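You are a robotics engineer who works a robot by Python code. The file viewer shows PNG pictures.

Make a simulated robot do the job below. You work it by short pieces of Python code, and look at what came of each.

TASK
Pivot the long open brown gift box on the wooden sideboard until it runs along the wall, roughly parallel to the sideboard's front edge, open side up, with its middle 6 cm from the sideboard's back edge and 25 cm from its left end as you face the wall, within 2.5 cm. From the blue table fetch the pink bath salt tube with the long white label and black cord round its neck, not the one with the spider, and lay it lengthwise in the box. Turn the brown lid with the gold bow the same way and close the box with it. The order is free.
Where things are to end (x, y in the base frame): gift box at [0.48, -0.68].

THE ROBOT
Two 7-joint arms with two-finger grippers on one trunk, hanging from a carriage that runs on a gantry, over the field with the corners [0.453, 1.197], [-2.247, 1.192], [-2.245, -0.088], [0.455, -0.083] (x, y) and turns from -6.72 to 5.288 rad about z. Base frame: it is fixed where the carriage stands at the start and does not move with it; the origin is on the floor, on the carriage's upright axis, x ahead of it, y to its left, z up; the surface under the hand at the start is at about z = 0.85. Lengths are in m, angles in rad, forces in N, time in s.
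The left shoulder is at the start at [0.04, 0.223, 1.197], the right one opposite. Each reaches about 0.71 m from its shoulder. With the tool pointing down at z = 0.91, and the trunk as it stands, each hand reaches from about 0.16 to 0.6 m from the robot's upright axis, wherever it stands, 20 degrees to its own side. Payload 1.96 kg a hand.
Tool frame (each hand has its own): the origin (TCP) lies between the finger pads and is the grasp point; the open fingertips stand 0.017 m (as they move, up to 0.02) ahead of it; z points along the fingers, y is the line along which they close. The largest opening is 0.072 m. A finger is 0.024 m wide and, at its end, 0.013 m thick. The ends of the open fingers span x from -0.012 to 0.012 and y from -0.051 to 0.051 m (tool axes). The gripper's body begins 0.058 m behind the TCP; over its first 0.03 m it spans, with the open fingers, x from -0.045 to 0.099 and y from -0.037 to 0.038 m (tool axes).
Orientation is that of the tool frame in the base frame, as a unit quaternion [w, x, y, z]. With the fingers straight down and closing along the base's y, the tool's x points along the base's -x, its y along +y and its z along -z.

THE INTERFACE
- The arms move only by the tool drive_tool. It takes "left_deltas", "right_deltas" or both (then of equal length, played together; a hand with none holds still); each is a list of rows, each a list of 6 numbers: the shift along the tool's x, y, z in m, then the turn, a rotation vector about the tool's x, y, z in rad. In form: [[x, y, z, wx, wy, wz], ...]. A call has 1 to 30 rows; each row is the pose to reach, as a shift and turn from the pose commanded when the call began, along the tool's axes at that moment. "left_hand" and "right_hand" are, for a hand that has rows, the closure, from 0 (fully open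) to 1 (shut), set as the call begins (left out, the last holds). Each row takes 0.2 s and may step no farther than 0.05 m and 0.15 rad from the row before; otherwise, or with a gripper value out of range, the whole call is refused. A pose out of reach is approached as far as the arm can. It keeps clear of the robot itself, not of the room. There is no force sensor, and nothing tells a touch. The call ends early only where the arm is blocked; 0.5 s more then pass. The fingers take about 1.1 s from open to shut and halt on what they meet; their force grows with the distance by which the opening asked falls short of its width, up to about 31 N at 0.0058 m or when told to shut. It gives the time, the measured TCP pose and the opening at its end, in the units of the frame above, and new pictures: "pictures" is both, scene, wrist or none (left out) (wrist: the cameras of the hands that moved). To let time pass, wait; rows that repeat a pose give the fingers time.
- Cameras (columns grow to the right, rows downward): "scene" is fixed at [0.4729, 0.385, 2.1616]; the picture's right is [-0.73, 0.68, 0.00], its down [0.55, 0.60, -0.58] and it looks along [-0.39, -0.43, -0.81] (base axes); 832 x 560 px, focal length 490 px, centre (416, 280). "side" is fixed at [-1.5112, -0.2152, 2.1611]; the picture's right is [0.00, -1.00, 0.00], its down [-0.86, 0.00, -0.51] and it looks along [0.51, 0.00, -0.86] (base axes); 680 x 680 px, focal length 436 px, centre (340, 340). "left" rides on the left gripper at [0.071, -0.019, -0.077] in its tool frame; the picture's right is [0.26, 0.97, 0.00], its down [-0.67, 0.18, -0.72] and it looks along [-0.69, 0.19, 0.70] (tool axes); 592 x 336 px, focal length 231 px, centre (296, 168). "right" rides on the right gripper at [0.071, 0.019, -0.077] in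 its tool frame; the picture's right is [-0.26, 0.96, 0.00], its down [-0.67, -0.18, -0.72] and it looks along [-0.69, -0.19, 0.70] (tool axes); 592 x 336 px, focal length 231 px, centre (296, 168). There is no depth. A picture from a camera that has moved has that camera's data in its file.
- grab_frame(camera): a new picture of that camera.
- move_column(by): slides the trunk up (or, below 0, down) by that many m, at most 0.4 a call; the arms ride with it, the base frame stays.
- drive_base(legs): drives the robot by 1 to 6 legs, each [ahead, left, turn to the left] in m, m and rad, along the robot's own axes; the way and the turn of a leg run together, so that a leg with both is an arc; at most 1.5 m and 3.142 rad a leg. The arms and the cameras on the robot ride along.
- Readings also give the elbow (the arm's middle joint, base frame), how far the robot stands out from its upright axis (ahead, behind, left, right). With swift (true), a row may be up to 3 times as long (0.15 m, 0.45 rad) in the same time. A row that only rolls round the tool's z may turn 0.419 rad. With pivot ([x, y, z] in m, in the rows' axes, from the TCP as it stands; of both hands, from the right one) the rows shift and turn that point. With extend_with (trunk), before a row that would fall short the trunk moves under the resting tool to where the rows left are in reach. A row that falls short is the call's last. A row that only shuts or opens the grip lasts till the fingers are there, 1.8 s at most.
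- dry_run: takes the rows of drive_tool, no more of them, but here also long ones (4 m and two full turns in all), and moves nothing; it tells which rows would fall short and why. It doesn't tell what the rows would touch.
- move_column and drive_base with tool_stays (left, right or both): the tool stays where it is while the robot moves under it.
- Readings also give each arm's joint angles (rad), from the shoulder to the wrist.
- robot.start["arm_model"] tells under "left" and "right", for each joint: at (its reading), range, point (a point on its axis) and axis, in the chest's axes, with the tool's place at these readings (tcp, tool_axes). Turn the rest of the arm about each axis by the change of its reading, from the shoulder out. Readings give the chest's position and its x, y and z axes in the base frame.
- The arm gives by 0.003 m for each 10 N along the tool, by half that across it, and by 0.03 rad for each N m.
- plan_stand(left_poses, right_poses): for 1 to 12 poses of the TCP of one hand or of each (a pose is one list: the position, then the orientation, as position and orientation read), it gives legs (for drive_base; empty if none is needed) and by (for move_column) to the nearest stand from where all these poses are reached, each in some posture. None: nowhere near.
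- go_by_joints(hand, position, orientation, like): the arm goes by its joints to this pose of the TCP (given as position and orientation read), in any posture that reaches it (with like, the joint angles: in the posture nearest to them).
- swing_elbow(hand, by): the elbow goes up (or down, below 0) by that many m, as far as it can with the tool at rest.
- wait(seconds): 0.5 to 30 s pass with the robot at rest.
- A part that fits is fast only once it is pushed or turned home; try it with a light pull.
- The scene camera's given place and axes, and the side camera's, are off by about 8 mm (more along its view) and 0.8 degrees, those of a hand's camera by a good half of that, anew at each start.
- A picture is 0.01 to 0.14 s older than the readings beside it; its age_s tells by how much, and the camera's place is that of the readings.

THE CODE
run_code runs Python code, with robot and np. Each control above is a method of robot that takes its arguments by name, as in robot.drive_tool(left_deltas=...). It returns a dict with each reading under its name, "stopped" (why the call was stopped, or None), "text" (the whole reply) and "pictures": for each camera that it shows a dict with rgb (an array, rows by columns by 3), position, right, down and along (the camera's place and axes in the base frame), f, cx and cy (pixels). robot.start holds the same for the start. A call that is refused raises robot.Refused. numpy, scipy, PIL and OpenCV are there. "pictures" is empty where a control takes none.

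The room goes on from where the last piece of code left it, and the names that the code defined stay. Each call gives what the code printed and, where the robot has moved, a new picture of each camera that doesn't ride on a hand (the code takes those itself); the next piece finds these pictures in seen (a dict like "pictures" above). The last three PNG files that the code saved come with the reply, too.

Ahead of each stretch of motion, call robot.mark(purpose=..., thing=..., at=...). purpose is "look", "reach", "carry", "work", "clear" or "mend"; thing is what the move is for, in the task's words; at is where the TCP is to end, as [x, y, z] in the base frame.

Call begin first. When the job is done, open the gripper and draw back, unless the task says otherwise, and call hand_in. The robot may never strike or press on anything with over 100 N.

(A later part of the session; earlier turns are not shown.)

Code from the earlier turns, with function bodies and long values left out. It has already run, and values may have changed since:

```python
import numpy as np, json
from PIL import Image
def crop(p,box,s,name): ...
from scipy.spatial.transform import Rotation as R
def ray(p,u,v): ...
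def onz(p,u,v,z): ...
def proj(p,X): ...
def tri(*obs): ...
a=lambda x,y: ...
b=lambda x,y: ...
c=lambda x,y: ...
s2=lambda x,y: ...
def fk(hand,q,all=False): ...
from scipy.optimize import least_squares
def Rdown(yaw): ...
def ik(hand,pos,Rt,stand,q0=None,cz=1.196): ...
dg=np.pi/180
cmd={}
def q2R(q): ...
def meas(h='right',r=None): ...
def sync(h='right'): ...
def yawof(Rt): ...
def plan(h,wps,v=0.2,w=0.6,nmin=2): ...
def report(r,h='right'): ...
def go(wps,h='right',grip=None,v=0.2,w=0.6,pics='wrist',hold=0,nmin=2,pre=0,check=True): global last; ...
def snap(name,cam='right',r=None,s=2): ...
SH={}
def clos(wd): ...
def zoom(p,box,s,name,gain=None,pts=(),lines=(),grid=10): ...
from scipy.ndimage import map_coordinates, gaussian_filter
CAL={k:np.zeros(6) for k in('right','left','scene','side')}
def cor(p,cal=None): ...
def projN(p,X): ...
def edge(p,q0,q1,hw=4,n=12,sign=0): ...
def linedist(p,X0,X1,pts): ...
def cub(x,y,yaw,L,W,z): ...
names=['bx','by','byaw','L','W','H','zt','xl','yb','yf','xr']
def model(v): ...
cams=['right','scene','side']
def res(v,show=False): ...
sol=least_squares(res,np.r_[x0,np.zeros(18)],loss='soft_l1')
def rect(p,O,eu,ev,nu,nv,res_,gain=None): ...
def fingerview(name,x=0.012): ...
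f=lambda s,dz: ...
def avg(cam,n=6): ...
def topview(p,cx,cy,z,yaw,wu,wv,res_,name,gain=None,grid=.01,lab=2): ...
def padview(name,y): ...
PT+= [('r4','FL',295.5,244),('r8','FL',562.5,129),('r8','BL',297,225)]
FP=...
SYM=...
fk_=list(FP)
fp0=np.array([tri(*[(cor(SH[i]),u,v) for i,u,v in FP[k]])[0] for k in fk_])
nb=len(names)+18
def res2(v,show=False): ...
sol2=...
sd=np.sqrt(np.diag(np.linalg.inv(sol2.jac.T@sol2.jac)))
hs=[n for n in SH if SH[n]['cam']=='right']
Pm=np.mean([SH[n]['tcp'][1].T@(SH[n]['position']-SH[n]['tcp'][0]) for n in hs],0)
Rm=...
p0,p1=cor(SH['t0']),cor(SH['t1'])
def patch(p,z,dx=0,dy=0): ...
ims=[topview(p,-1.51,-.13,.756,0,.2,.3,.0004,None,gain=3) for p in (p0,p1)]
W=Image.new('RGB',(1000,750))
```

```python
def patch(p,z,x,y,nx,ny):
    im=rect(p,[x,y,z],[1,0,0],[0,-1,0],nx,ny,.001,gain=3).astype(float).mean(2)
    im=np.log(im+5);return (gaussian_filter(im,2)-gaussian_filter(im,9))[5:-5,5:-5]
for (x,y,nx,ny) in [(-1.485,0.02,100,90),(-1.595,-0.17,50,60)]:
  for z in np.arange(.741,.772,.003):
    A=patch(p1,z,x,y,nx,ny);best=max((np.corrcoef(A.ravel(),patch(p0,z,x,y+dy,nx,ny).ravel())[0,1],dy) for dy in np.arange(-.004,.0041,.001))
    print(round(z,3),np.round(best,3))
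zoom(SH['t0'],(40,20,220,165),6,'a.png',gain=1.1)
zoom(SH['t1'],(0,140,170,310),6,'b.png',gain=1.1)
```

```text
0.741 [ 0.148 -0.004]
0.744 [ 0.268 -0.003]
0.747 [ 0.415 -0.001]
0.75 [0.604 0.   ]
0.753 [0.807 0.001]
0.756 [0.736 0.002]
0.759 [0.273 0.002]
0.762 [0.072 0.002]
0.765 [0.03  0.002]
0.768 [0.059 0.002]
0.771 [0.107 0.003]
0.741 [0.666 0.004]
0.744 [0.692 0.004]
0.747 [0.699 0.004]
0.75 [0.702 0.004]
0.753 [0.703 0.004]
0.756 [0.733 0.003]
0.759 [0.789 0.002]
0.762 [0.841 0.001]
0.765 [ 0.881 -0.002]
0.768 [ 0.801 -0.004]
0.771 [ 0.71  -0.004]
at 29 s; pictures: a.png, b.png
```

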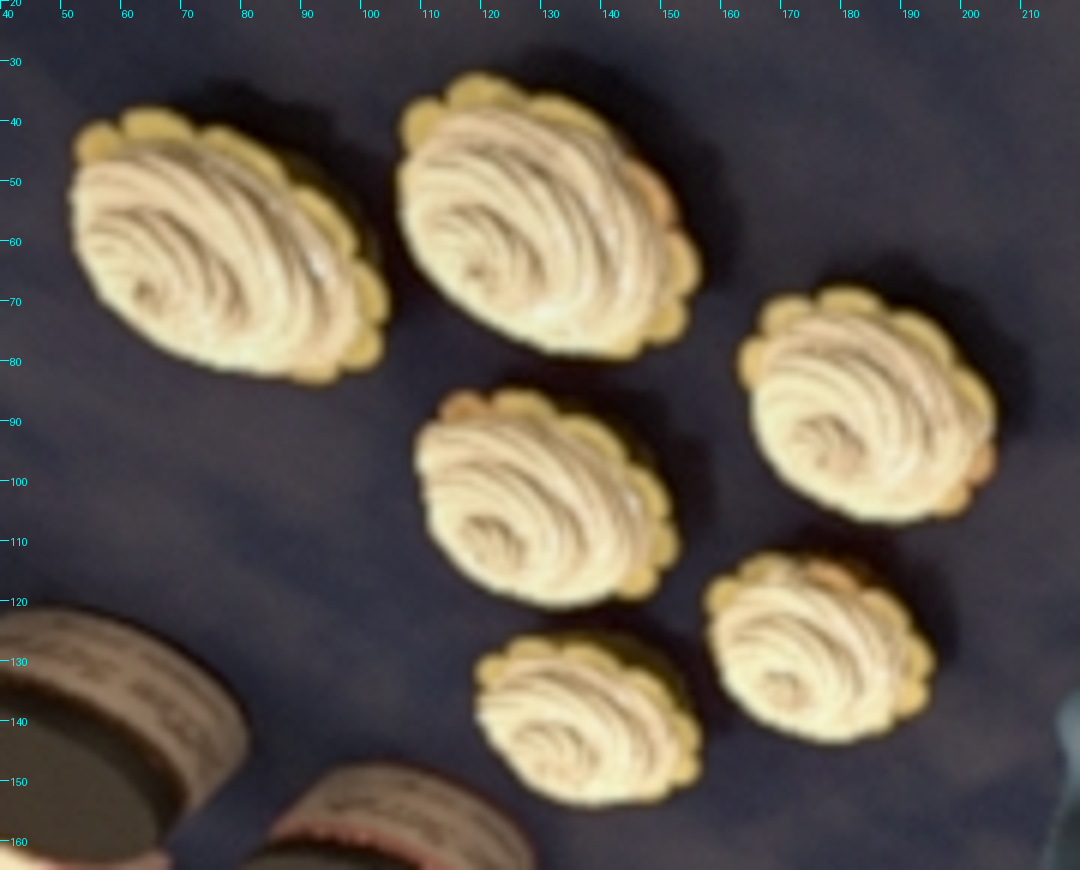

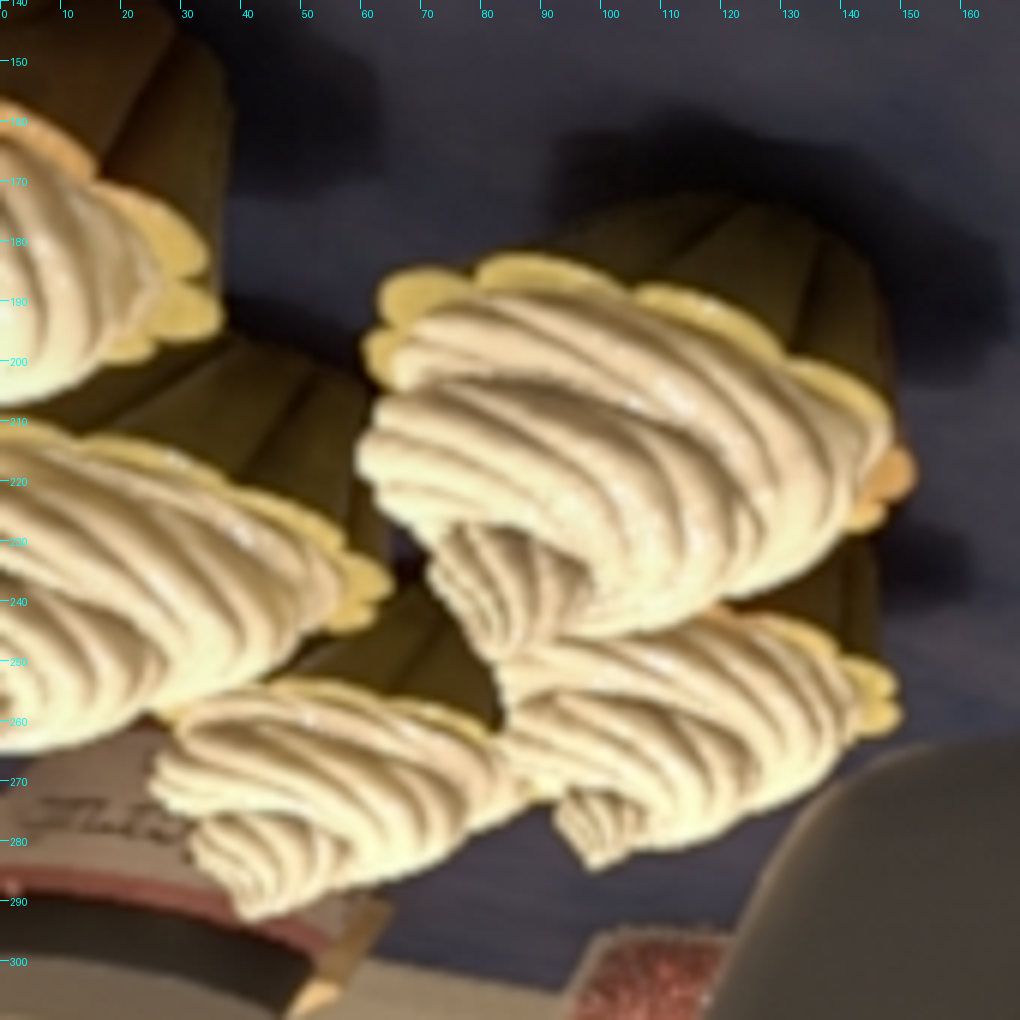

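```python
sp=onz(p1,310.3,171.7,.7668);sp0=onz(p0,286.3,71.6,.7668);ck=onz(p0,302.3,143,.7668)
print(sp,sp0,ck,np.degrees(np.arctan2(*(ck-sp0)[[1,0]])))
e1=edge(SH['t1'],(296,186),(317,239),hw=3,n=6);print(e1)
ty=-24.2*dg;eu=np.array([np.cos(ty),np.sin(ty),0]);ev=np.array([-np.sin(ty),np.cos(ty),0])
off=meas()[0]-cmd['right'][0];print('off',off)
tg=sp-eu*.022;tg[2]=.7775
r=go([(tg-off,Rdown(ty))],v=0.06,nmin=3)
SH['t2']=dict(avg('right'),tcp=meas(),name='t2')
zoom(SH['t2'],(200,80,400,260),6,'a.png',gain=2)
```

```text
[-1.4951 -0.1385  0.7668] [-1.4961 -0.1353  0.7668] [-1.3696 -0.195   0.7668] -25.281111637278705
[[298.6797 190.0483]
 [302.0867 198.9185]
 [305.3078 207.8623]
 [308.8078 216.6956]
 [312.4008 225.4921]
 [315.9008 234.3255]]
off [ 0.0013 -0.0008  0.0006]
dry: every row is in reach
t 30.4 stopped None pos [-1.5183 -0.127   0.7805] yaw -24.49 z-axis [-0.0117  0.0025 -0.9999] w 0.0329 q [1.777, 0.745, -0.391, 1.527, -0.251, -0.202, -0.346] elbow [-1.5352, -0.0382, 1.2097] chest [-1.7524, 0.377, 1.1972]
  err [-0.0018  0.0016  0.0036] rows 4
at 30 s; pictures: scene, side, a.png
```

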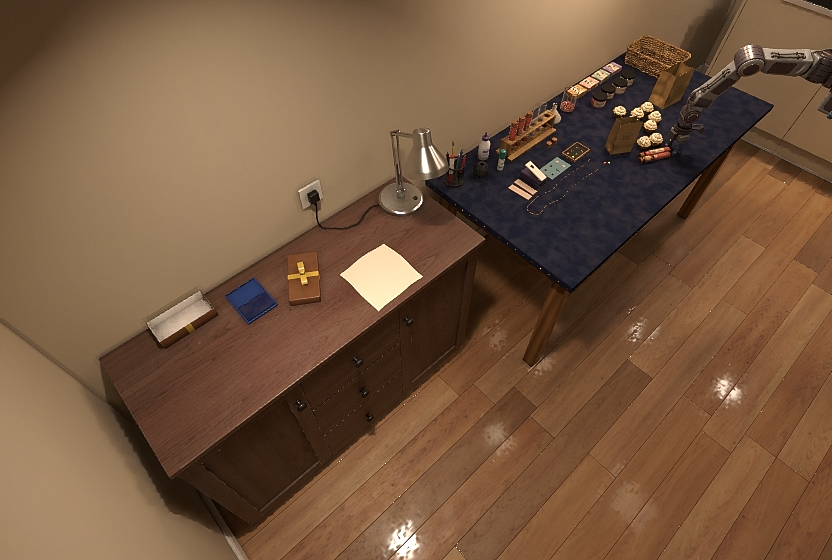

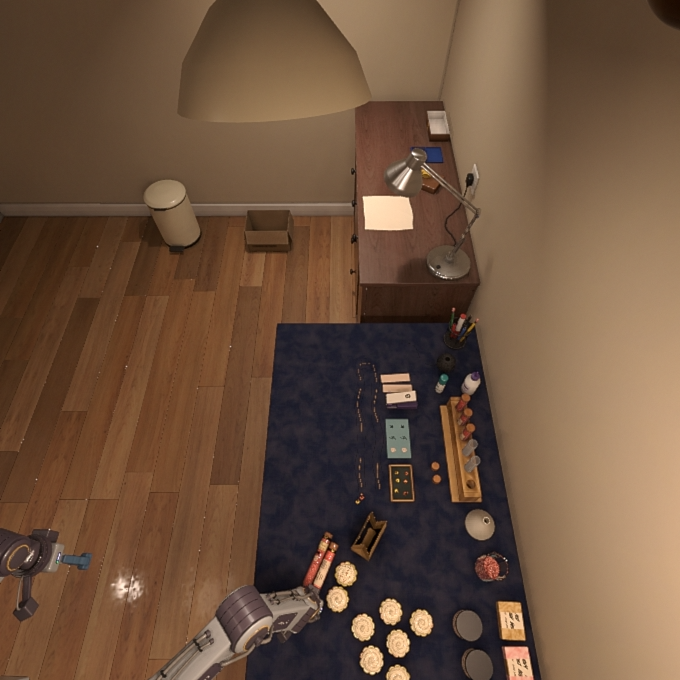

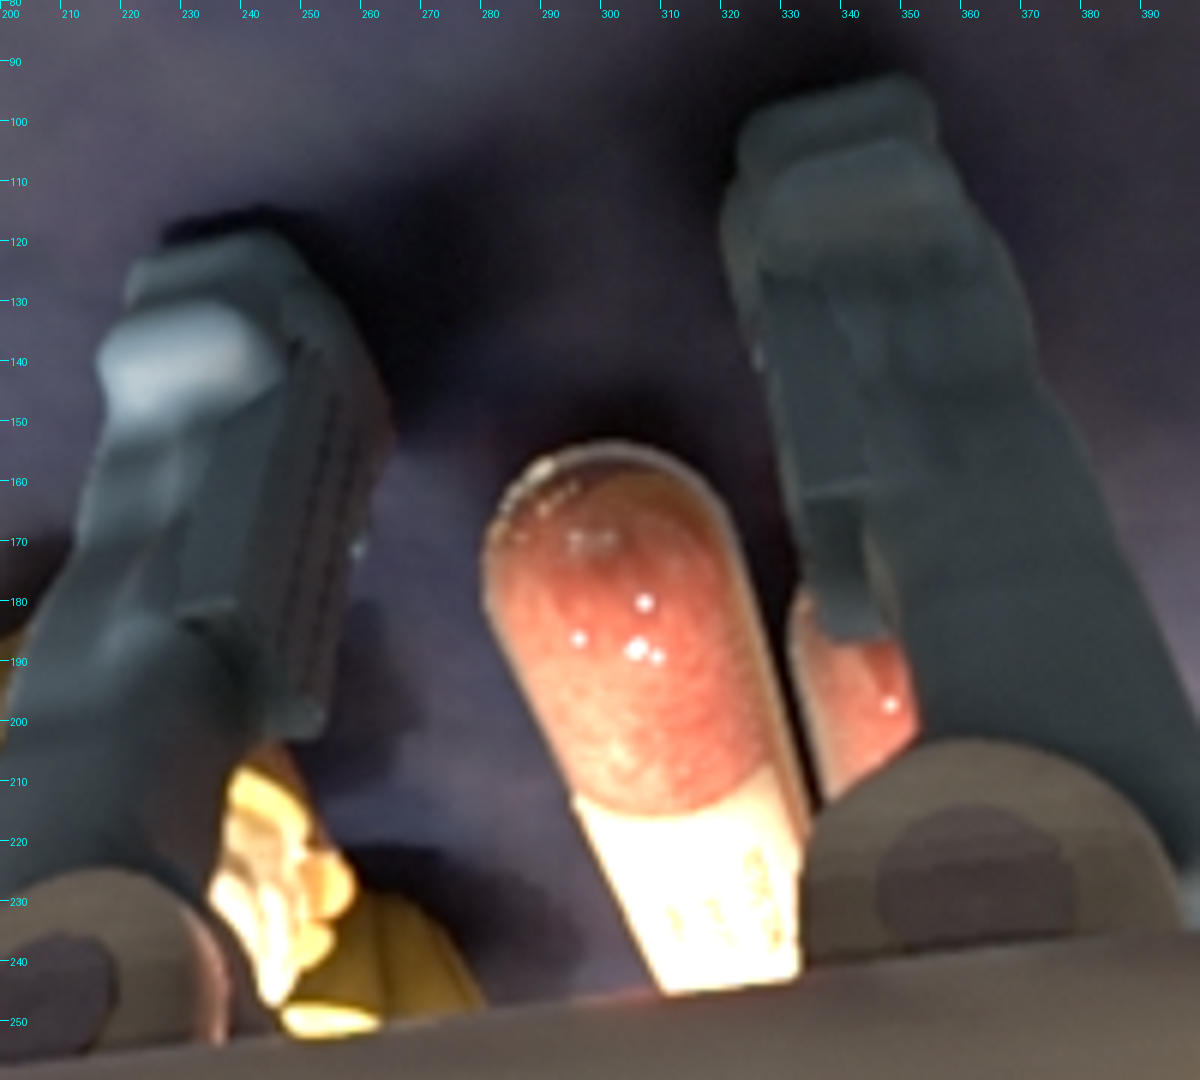

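```python
FP['sph'].append(('t2',301.8,175.0));FP['pet'].append(('t2',254.5,227.5))
FP['cloth']=[(n,*projN(cor(SH[n]),[-1.435,-.025+dy,.754])[0]) for n,dy in(('t0',.0013),('t1',0))]
fk_=list(FP);fp0=np.array([tri(*[(cor(SH[i]),u,v) for i,u,v in FP[k]])[0] for k in fk_])
hn=['r0','r1','r2','r4','r8','t0','t1','t2']
for n in hn: SH[n].setdefault('raw',{k:np.array(SH[n][k]) for k in('position','right','down','along')})
def setpose(n,d):
    raw=SH[n]['raw'];Rr=R.from_rotvec(d[3:]).as_matrix()
    SH[n]['position']=raw['position']+d[:3]
    for k in('right','down','along'): SH[n][k]=Rr@raw[k]
n2=nb+3*len(fk_)+12
def res3(v,show=False):
    for j,n in enumerate(hn): setpose(n,v[n2+6*j:n2+6*j+6])
    o=list(res2(v[:n2],show))
    o+=list((v[n2:].reshape(-1,6)/[.0008,.0008,.0005,.002,.002,.002]).ravel())
    g=lambda k:v[nb+3*fk_.index(k):][:3]
    o+=[(g('cloth')[2]-.76)/.0008,(g('tc')[2]-.76)/.002,(g('sph')[2]-.7725)/.0006]
    for j,(yy,zz) in((2,(None,.020)),(3,(None,.017))):
        Xt=v[nb+3*len(fk_)+3*j:][:3];o+=[(Xt[2]-zz)/.0015,(Xt[0]-.010)/.0015]
    return np.array(o)
sol3=least_squares(res3,np.r_[sol2.x[:nb],fp0.ravel(),sol2.x[-12:],np.zeros(6*len(hn))],loss='soft_l1',x_scale=.001,max_nfev=40);res3(sol3.x,True)
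sd=np.sqrt(np.diag(np.linalg.inv(sol3.jac.T@sol3.jac)))
for n,v,s_ in zip(names,sol3.x,sd): print(n,round(v,4),round(s_,4))
for i,k in enumerate(cams): CAL[k]=sol3.x[len(names)+6*i:len(names)+6*i+6].copy();print(k,CAL[k],sd[len(names)+6*i:len(names)+6*i+6])
print('cam offset in tool',Rm@CAL['right'][:3])
print(sol3.x[n2:].reshape(-1,6))
def toolcam(p):
    return cor(dict(p,position=Pm,right=Rm[:,0],down=Rm[:,1],along=Rm[:,2]))
pt=toolcam(SH['t2']);print('sphere in tool',onz(pt,301.8,175,.008))
o_,d_=ray(pt,301.8,175);print('by radius',o_+d_*.0125/np.sin(np.arctan(21.7/230.6)))
```

```text
sph t1 [-0.1 -0.2] [-1.4951 -0.1372  0.7727]
sph t0 [-0.5  0.3] [-1.4951 -0.1372  0.7727]
sph D2 [-0.3 -0.2] [-1.4951 -0.1372  0.7727]
sph S2 [-0.2 -0.1] [-1.4951 -0.1372  0.7727]
sph t2 [ 0.2 -0. ] [-1.4951 -0.1372  0.7727]
pet t1 [ 0.8 -0.1] [-1.4877 -0.1833  0.7866]
pet t0 [-0.   0.1] [-1.4877 -0.1833  0.7866]
pet t2 [-0.5  0.1] [-1.4877 -0.1833  0.7866]
tc t0 [-0.2  0.7] [-0.5928  0.0328  0.7584]
tc D2 [ 0.2 -0.1] [-0.5928  0.0328  0.7584]
tc S2 [1.2 0.2] [-0.5928  0.0328  0.7584]
cork t0 [ 0.1 -0.1] [-1.373  -0.1926  0.779 ]
cork D2 [0.1 0.1] [-1.373  -0.1926  0.779 ]
cork S2 [-0.1 -0.2] [-1.373  -0.1926  0.779 ]
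spider t0 [0.1 0. ] [-1.3915 -0.1489  0.7851]
spider D2 [0.1 0.1] [-1.3915 -0.1489  0.7851]
seal t0 [-0. -0.] [-1.405  -0.1425  0.784 ]
seal D2 [-0. -0.] [-1.405  -0.1425  0.784 ]
cloth t0 [-0.  -0.4] [-1.4346 -0.0248  0.7598]
cloth t1 [0.  0.2] [-1.4346 -0.0248  0.7598]
sym r2 [-0.1 -0.6  0.1  0.5] [ 0.0075  0.0206 -0.0207]
sym r0 [-0.  -0.3  0.   0.2] [ 0.006   0.0304 -0.0182]
sym r2 [ 0.6  1.   0.1 -0.7] [0.0108 0.0367 0.02  ]
sym r0 [ 0.   1.  -0.2 -0.3] [0.0109 0.0576 0.0177]
bx 0.6326 0.0011
by -0.4159 0.001
byaw 0.9621 0.0041
L 0.1782 0.0011
W 0.0887 0.0008
H 0.0435 0.0011
zt 0.8506 0.0018
xl 0.7224 0.0014
yb -0.7389 0.0015
yf -0.2827 0.0012
xr -0.4752 0.0033
right [ 0.0031  0.0039 -0.0041 -0.0028 -0.001   0.0006] [0.0007 0.0011 0.0015 0.0026 0.0026 0.0017]
scene [-0.0003 -0.0036 -0.0106  0.0062 -0.0022 -0.005 ] [0.0049 0.0066 0.0031 0.0038 0.0025 0.0019]
side [-0.0005 -0.0032  0.002  -0.0011 -0.0039 -0.001 ] [0.005  0.0056 0.0033 0.0026 0.0032 0.002 ]
cam offset in tool [-0.0006  0.003  -0.0057]
[[-0.     -0.0002 -0.      0.      0.0024  0.    ]
 [ 0.0003  0.0001 -0.0002  0.0009 -0.0003 -0.0004]
 [-0.     -0.0001  0.0002 -0.0001 -0.0009  0.0001]
 [-0.0001  0.0003  0.0001  0.0004 -0.0002  0.0004]
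 [-0.0002  0.0002  0.     -0.0002  0.0003  0.0008]
 [-0.0001 -0.0006  0.0001 -0.0012 -0.0008 -0.0011]
 [ 0.0007  0.001  -0.0001  0.0009 -0.0003  0.0005]
 [-0.0005 -0.0002  0.0001 -0.0002  0.0001 -0.0005]]
sphere in tool [-0.0271 -0.0009  0.008 ]
by radius [-0.0246 -0.0003  0.0057]
at 30 s; pictures: none, as the robot has not moved
```

```python
ty=-24.4*dg;eu=np.array([np.cos(ty),np.sin(ty),0]);ev=np.array([-np.sin(ty),np.cos(ty),0])
sp=np.array([-1.4951,-.1372,.7727]);off=np.array([.0015,-.0003,.0005])
tg=sp-eu*.0072;tg[2]=.783
mid=sp-eu*.020;mid[2]=.783
r=go([(mid-off,Rdown(ty)),(tg-off,Rdown(ty))],v=0.04,nmin=3)
SH['t3']=dict(avg('right'),tcp=meas(),name='t3')
pt=toolcam(SH['t3'])
zoom(SH['t3'],(200,80,400,260),6,'a.png',gain=2,pts=[projN(pt,[-.0072,0,.0103])[0]])
```

```text
dry: every row is in reach
t 31.5 stopped None pos [-1.5022 -0.1341  0.7822] yaw -24.35 z-axis [-0.0039  0.0008 -1.    ] w 0.0329 q [1.772, 0.74, -0.377, 1.471, -0.244, -0.246, -0.326] elbow [-1.5347, -0.0339, 1.209] chest [-1.7511, 0.377, 1.1969]
  err [ 0.001  -0.0002 -0.0003] rows 3
at 32 s; pictures: scene, side, a.png
```

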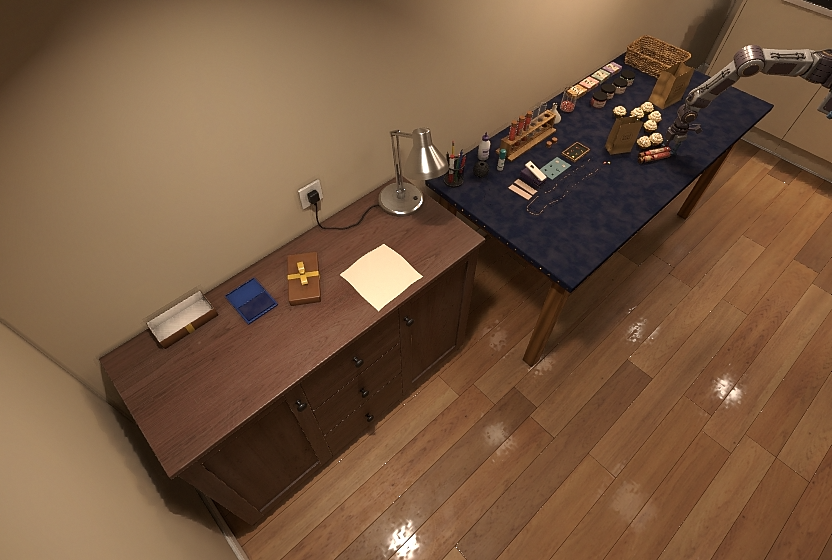

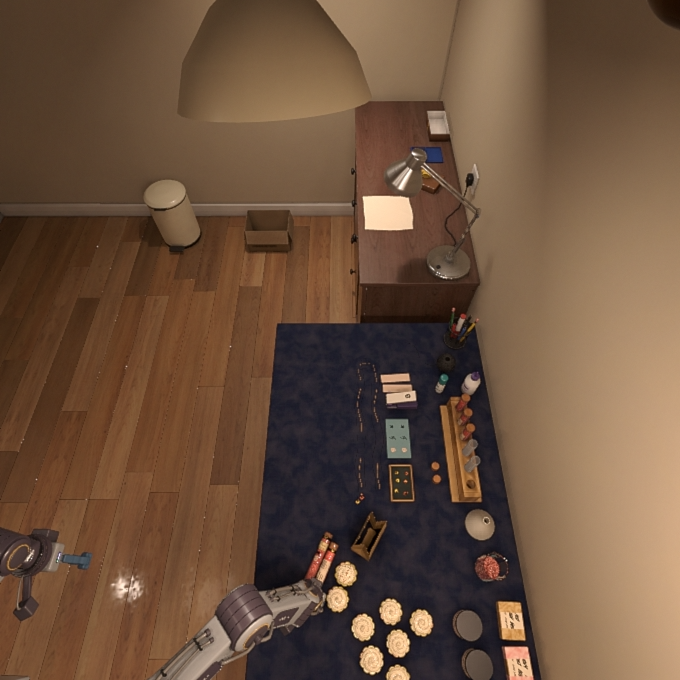

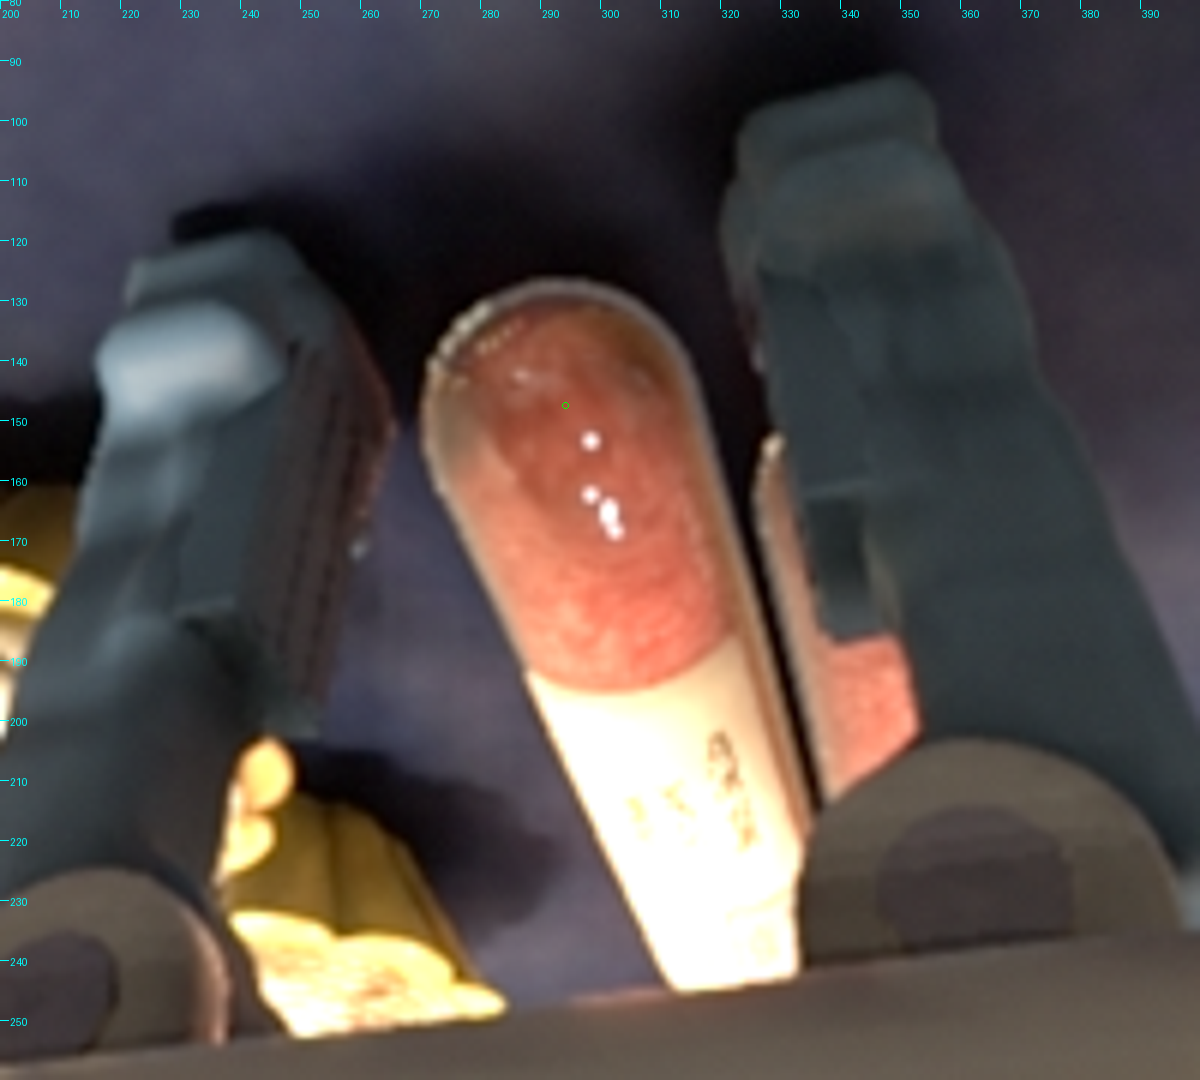

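```python
r=robot.drive_tool(right_deltas=[[0]*6],right_hand=clos(0.019),pictures='wrist');last=r;report(r)
snap('t4',r=r)
zoom(SH['t4'],(200,80,400,260),6,'a.png',gain=2)
```

```text
t 32.5 stopped None pos [-1.5019 -0.134   0.7821] yaw -24.35 z-axis [-0.0039  0.0008 -1.    ] w 0.0242 q [1.77, 0.74, -0.375, 1.47, -0.244, -0.246, -0.326] elbow [-1.5321, -0.0347, 1.207] chest [-1.751, 0.377, 1.1969]
at 33 s; pictures: scene, side, t4.png, a.png
```

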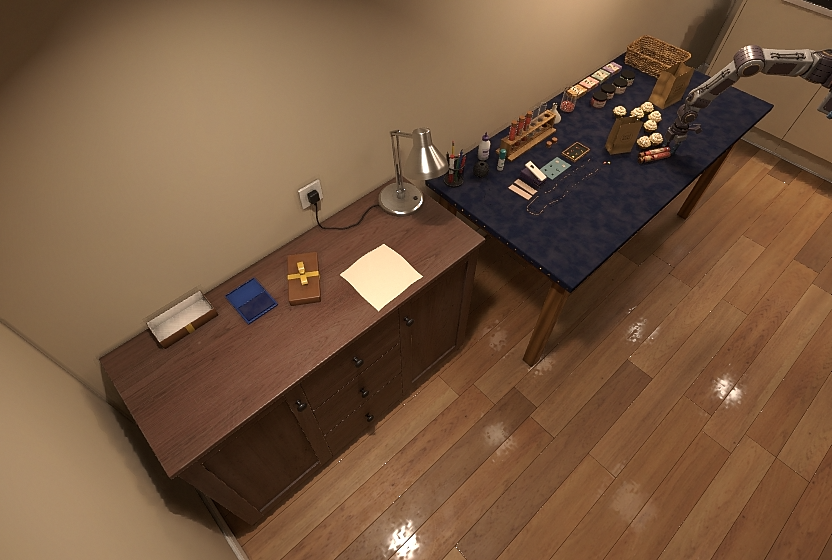

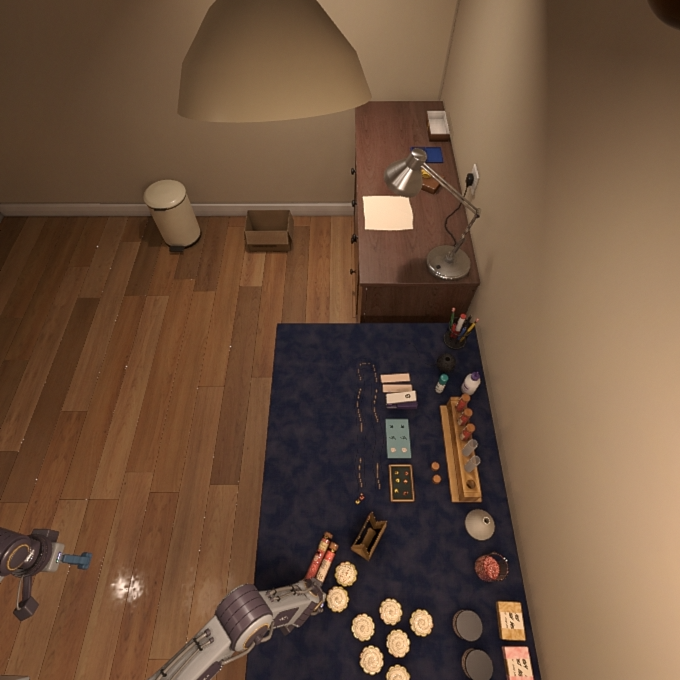

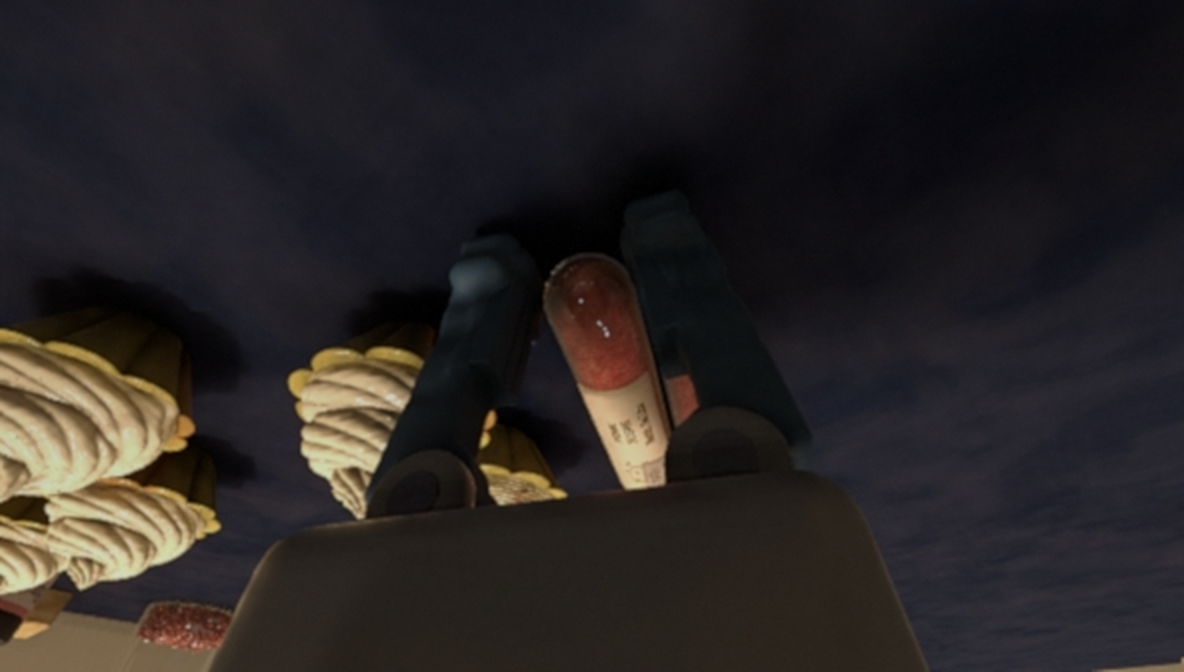

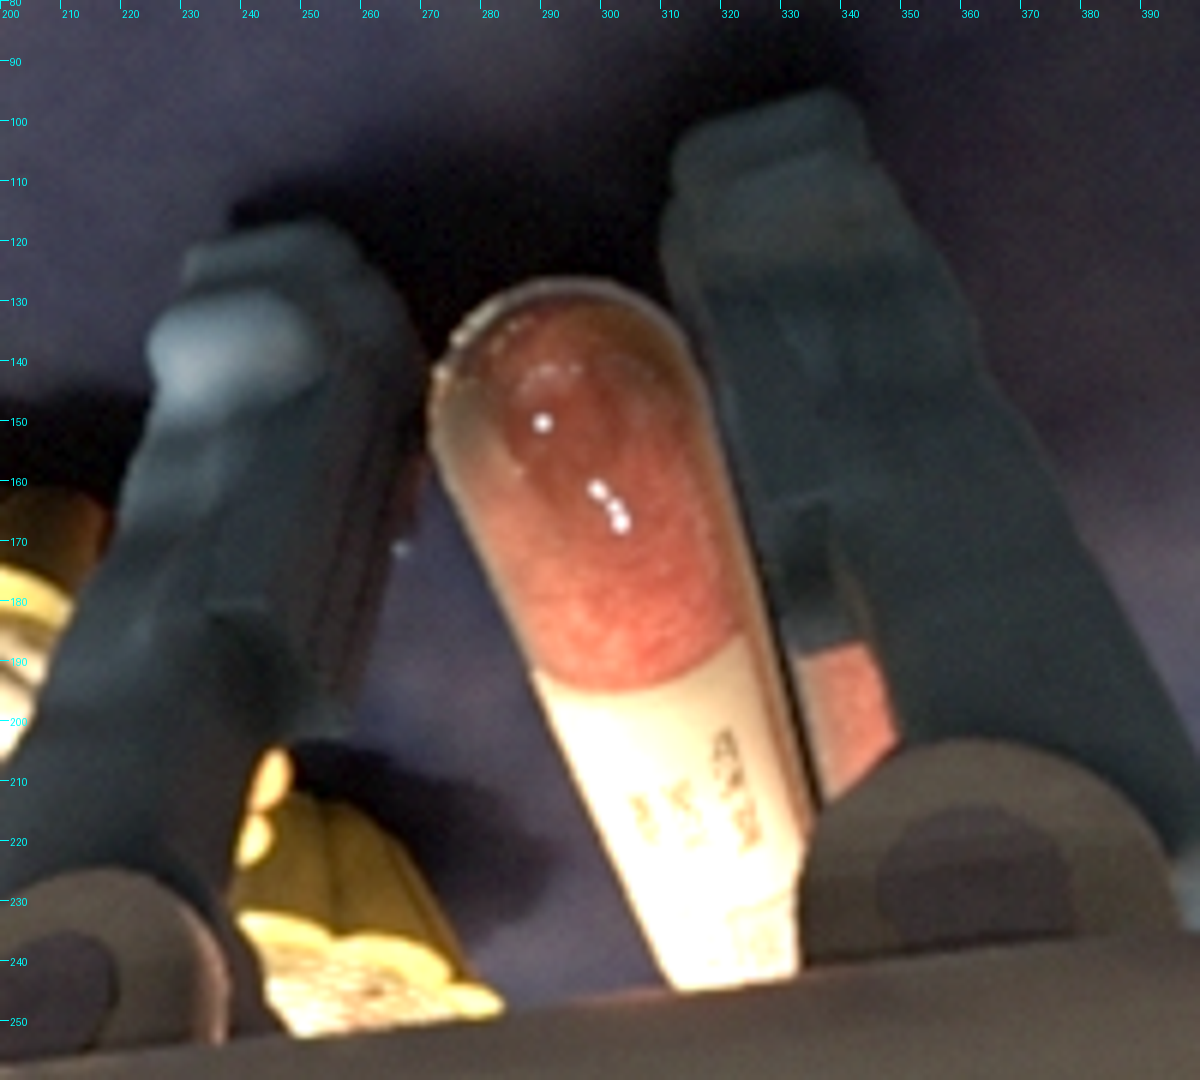

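```python
c0=cmd['right'][0].copy();c1=c0-eu*.085-ev*.004
robot.mark(purpose='work',thing='pink bath salt tube with the long white label',at=c1.tolist())
r=go([(c0-eu*.02-ev*.002+[0,0,.001],Rdown(ty)),(c0-eu*.07-ev*.004+[0,0,.001],Rdown(ty)),(c1,Rdown(ty))],v=0.07)
snap('t5',r=r)
```

```text
dry: every row is in reach
t 34.6 stopped None pos [-1.5828 -0.1021  0.7844] yaw -24.35 z-axis [-0.0039  0.0008 -1.    ] w 0.0237 q [1.847, 0.789, -0.517, 1.789, -0.312, 0.012, -0.476] elbow [-1.55, -0.0458, 1.223] chest [-1.751, 0.377, 1.1969]
  err [-0.0006  0.0004  0.0019] rows 8
at 35 s; pictures: scene, side, t5.png
```

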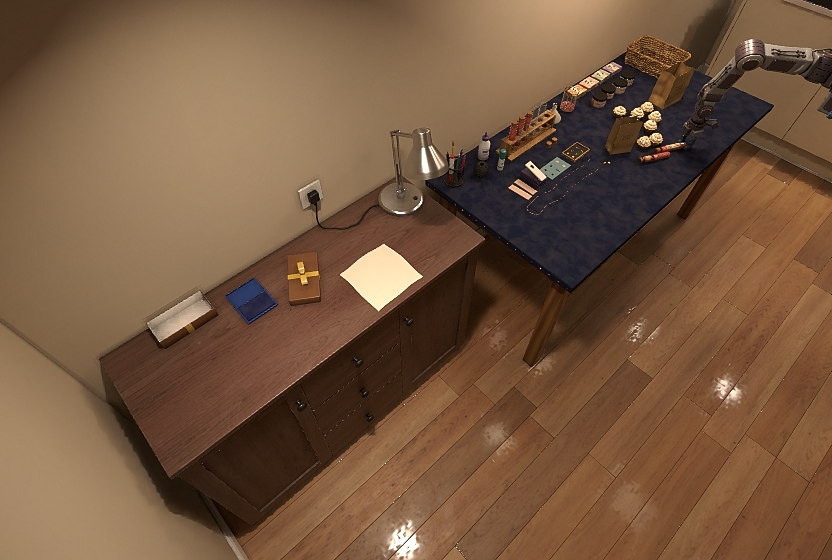

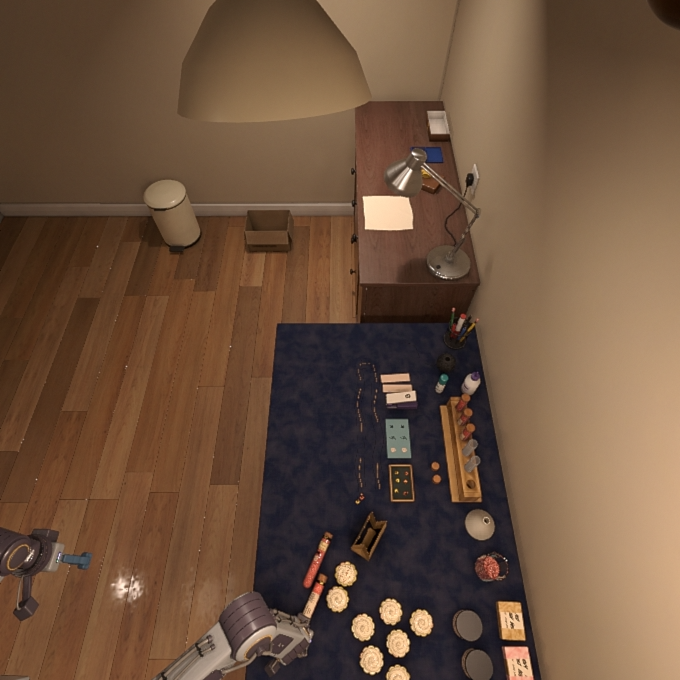

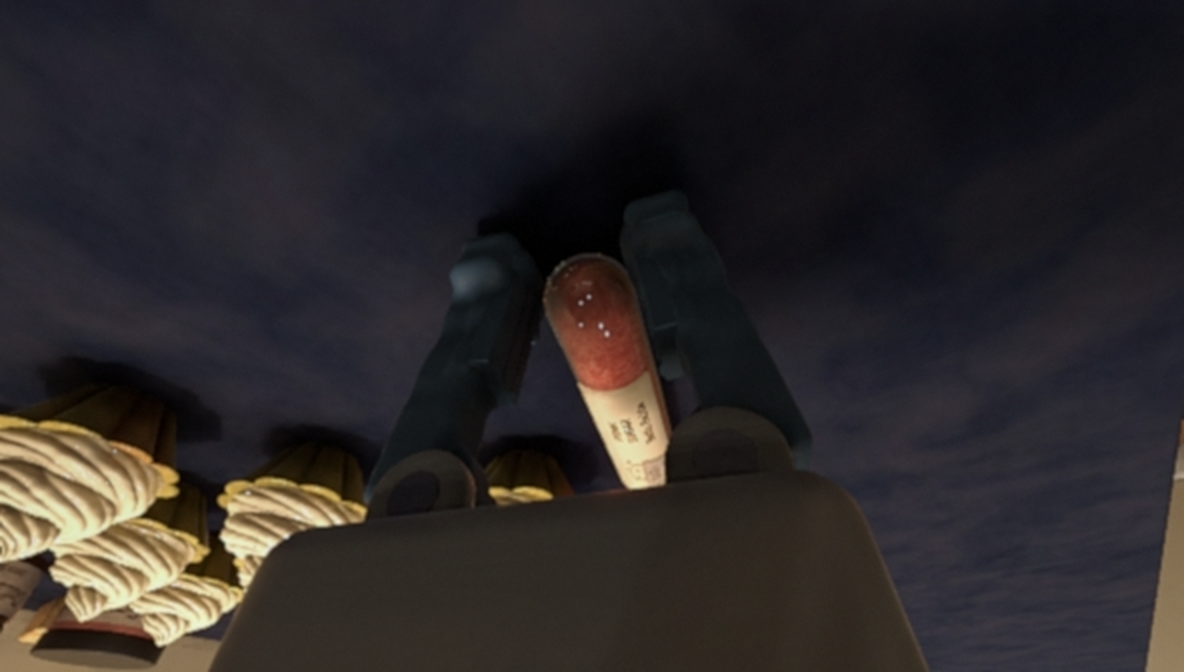

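```python
c2=c1+eu*.071+ev*.0005+[0,0,-.0003]
robot.mark(purpose='reach',thing='pink bath salt tube with the long white label',at=c2.tolist())
r=go([(c2,Rdown(ty))],grip=clos(0.034),v=0.08,pre=2)
snap('t6',r=r)
topview(cor(dict(seen['side'],cam='side')),-1.4951,-.1372,.7725,ty,.30,.2,.0003,'a.png')
```

```text
dry: every row is in reach
t 36.9 stopped None pos [-1.5168 -0.1324  0.7822] yaw -24.35 z-axis [-0.0054  0.0032 -1.    ] w 0.0334 q [1.782, 0.752, -0.403, 1.513, -0.258, -0.211, -0.351] elbow [-1.539, -0.0363, 1.2116] chest [-1.751, 0.377, 1.1969]
  err [ 0.0006 -0.0011 -0.    ] rows 8
at 37 s; pictures: scene, side, t6.png, a.png
```

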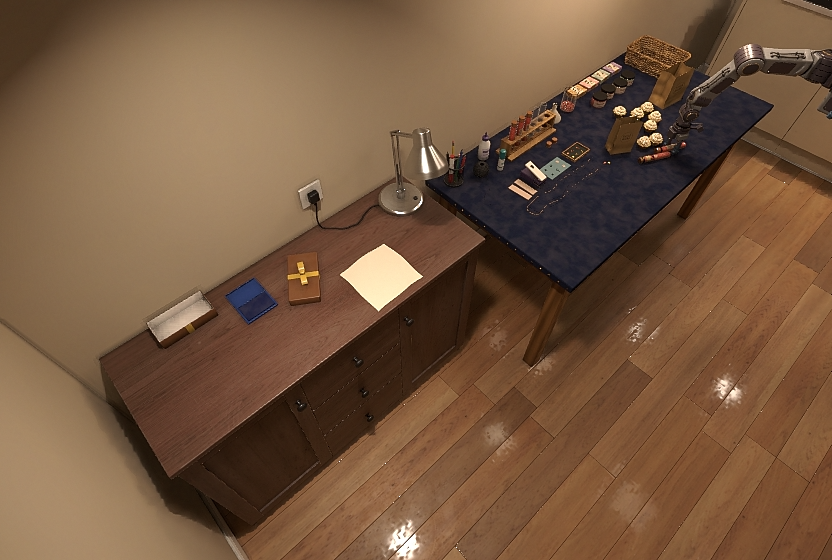

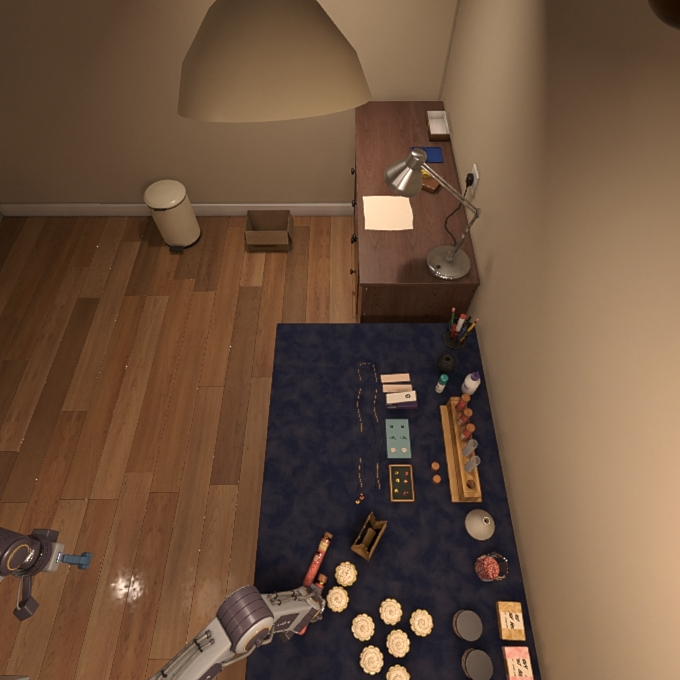

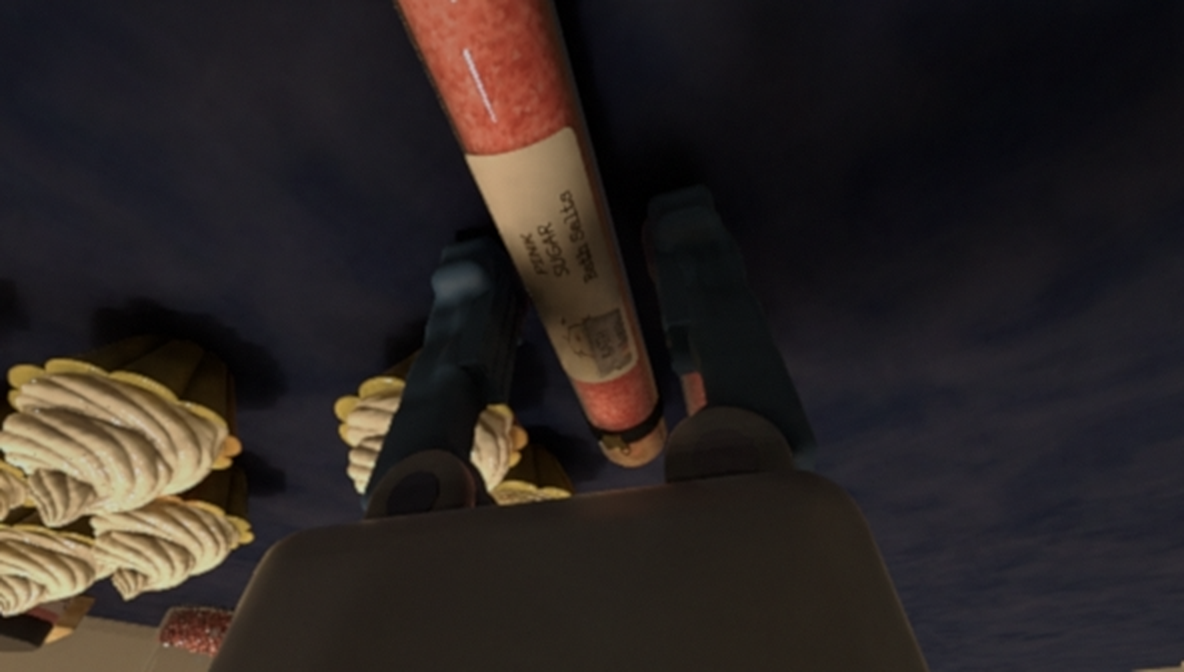

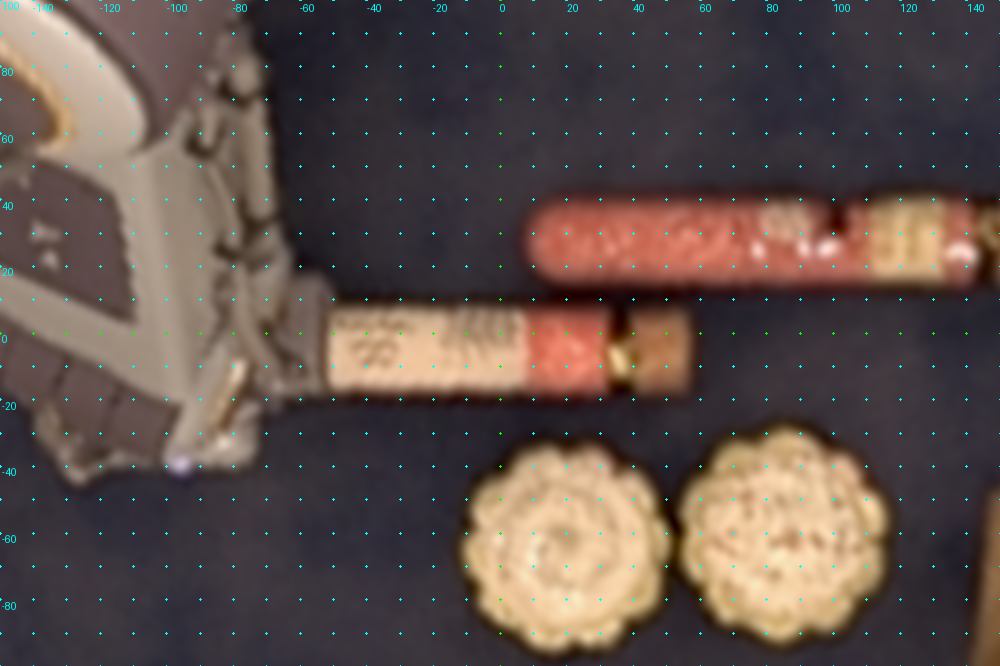

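```python
r=robot.drive_tool(right_deltas=[[0]*6],right_hand=clos(0.016));last=r;report(r)
assert 0.02<r['right_width']<0.027
robot.mark(purpose='carry',thing='pink bath salt tube with the long white label',at=[.4744,-.6787,.875])
up=np.array([-1.535,-.125,1.0])
r=go([(c2+[0,0,.045],Rdown(ty)),(c2+[-.004,.002,.10],Rdown(ty+3*dg)),(up,Rdown(-1.5*dg))],v=0.16)
snap('t7',r=r)
print(r['stands out'],r['robot x, y, heading'],r['chest axes'])
```

```text
t 37.6 stopped None pos [-1.5167 -0.1324  0.7822] yaw -24.35 z-axis [-0.0054  0.0032 -1.    ] w 0.0247 q [1.782, 0.752, -0.403, 1.513, -0.258, -0.211, -0.351] elbow [-1.5361, -0.0367, 1.2121] chest [-1.751, 0.377, 1.1969]
dry: every row is in reach
t 39.9 stopped None pos [-1.5362 -0.1242  1.0017] yaw -1.83 z-axis [ 0.004   0.0019 -1.    ] w 0.0239 q [2.529, 0.333, -1.038, 2.0, -0.424, -0.504, -0.81] elbow [-1.5722, 0.0434, 1.3828] chest [-1.7511, 0.377, 1.1969]
  err [-0.0012  0.0008  0.0017] rows 9
[0.355, 0.094, 0.28, 0.544] [-1.7511, 0.3792, -0.024] [[0.9996, -0.027, 0.0], [0.027, 0.9996, 0.0], [0.0, 0.0, 1.0]]
at 40 s; pictures: scene, side, t7.png
```

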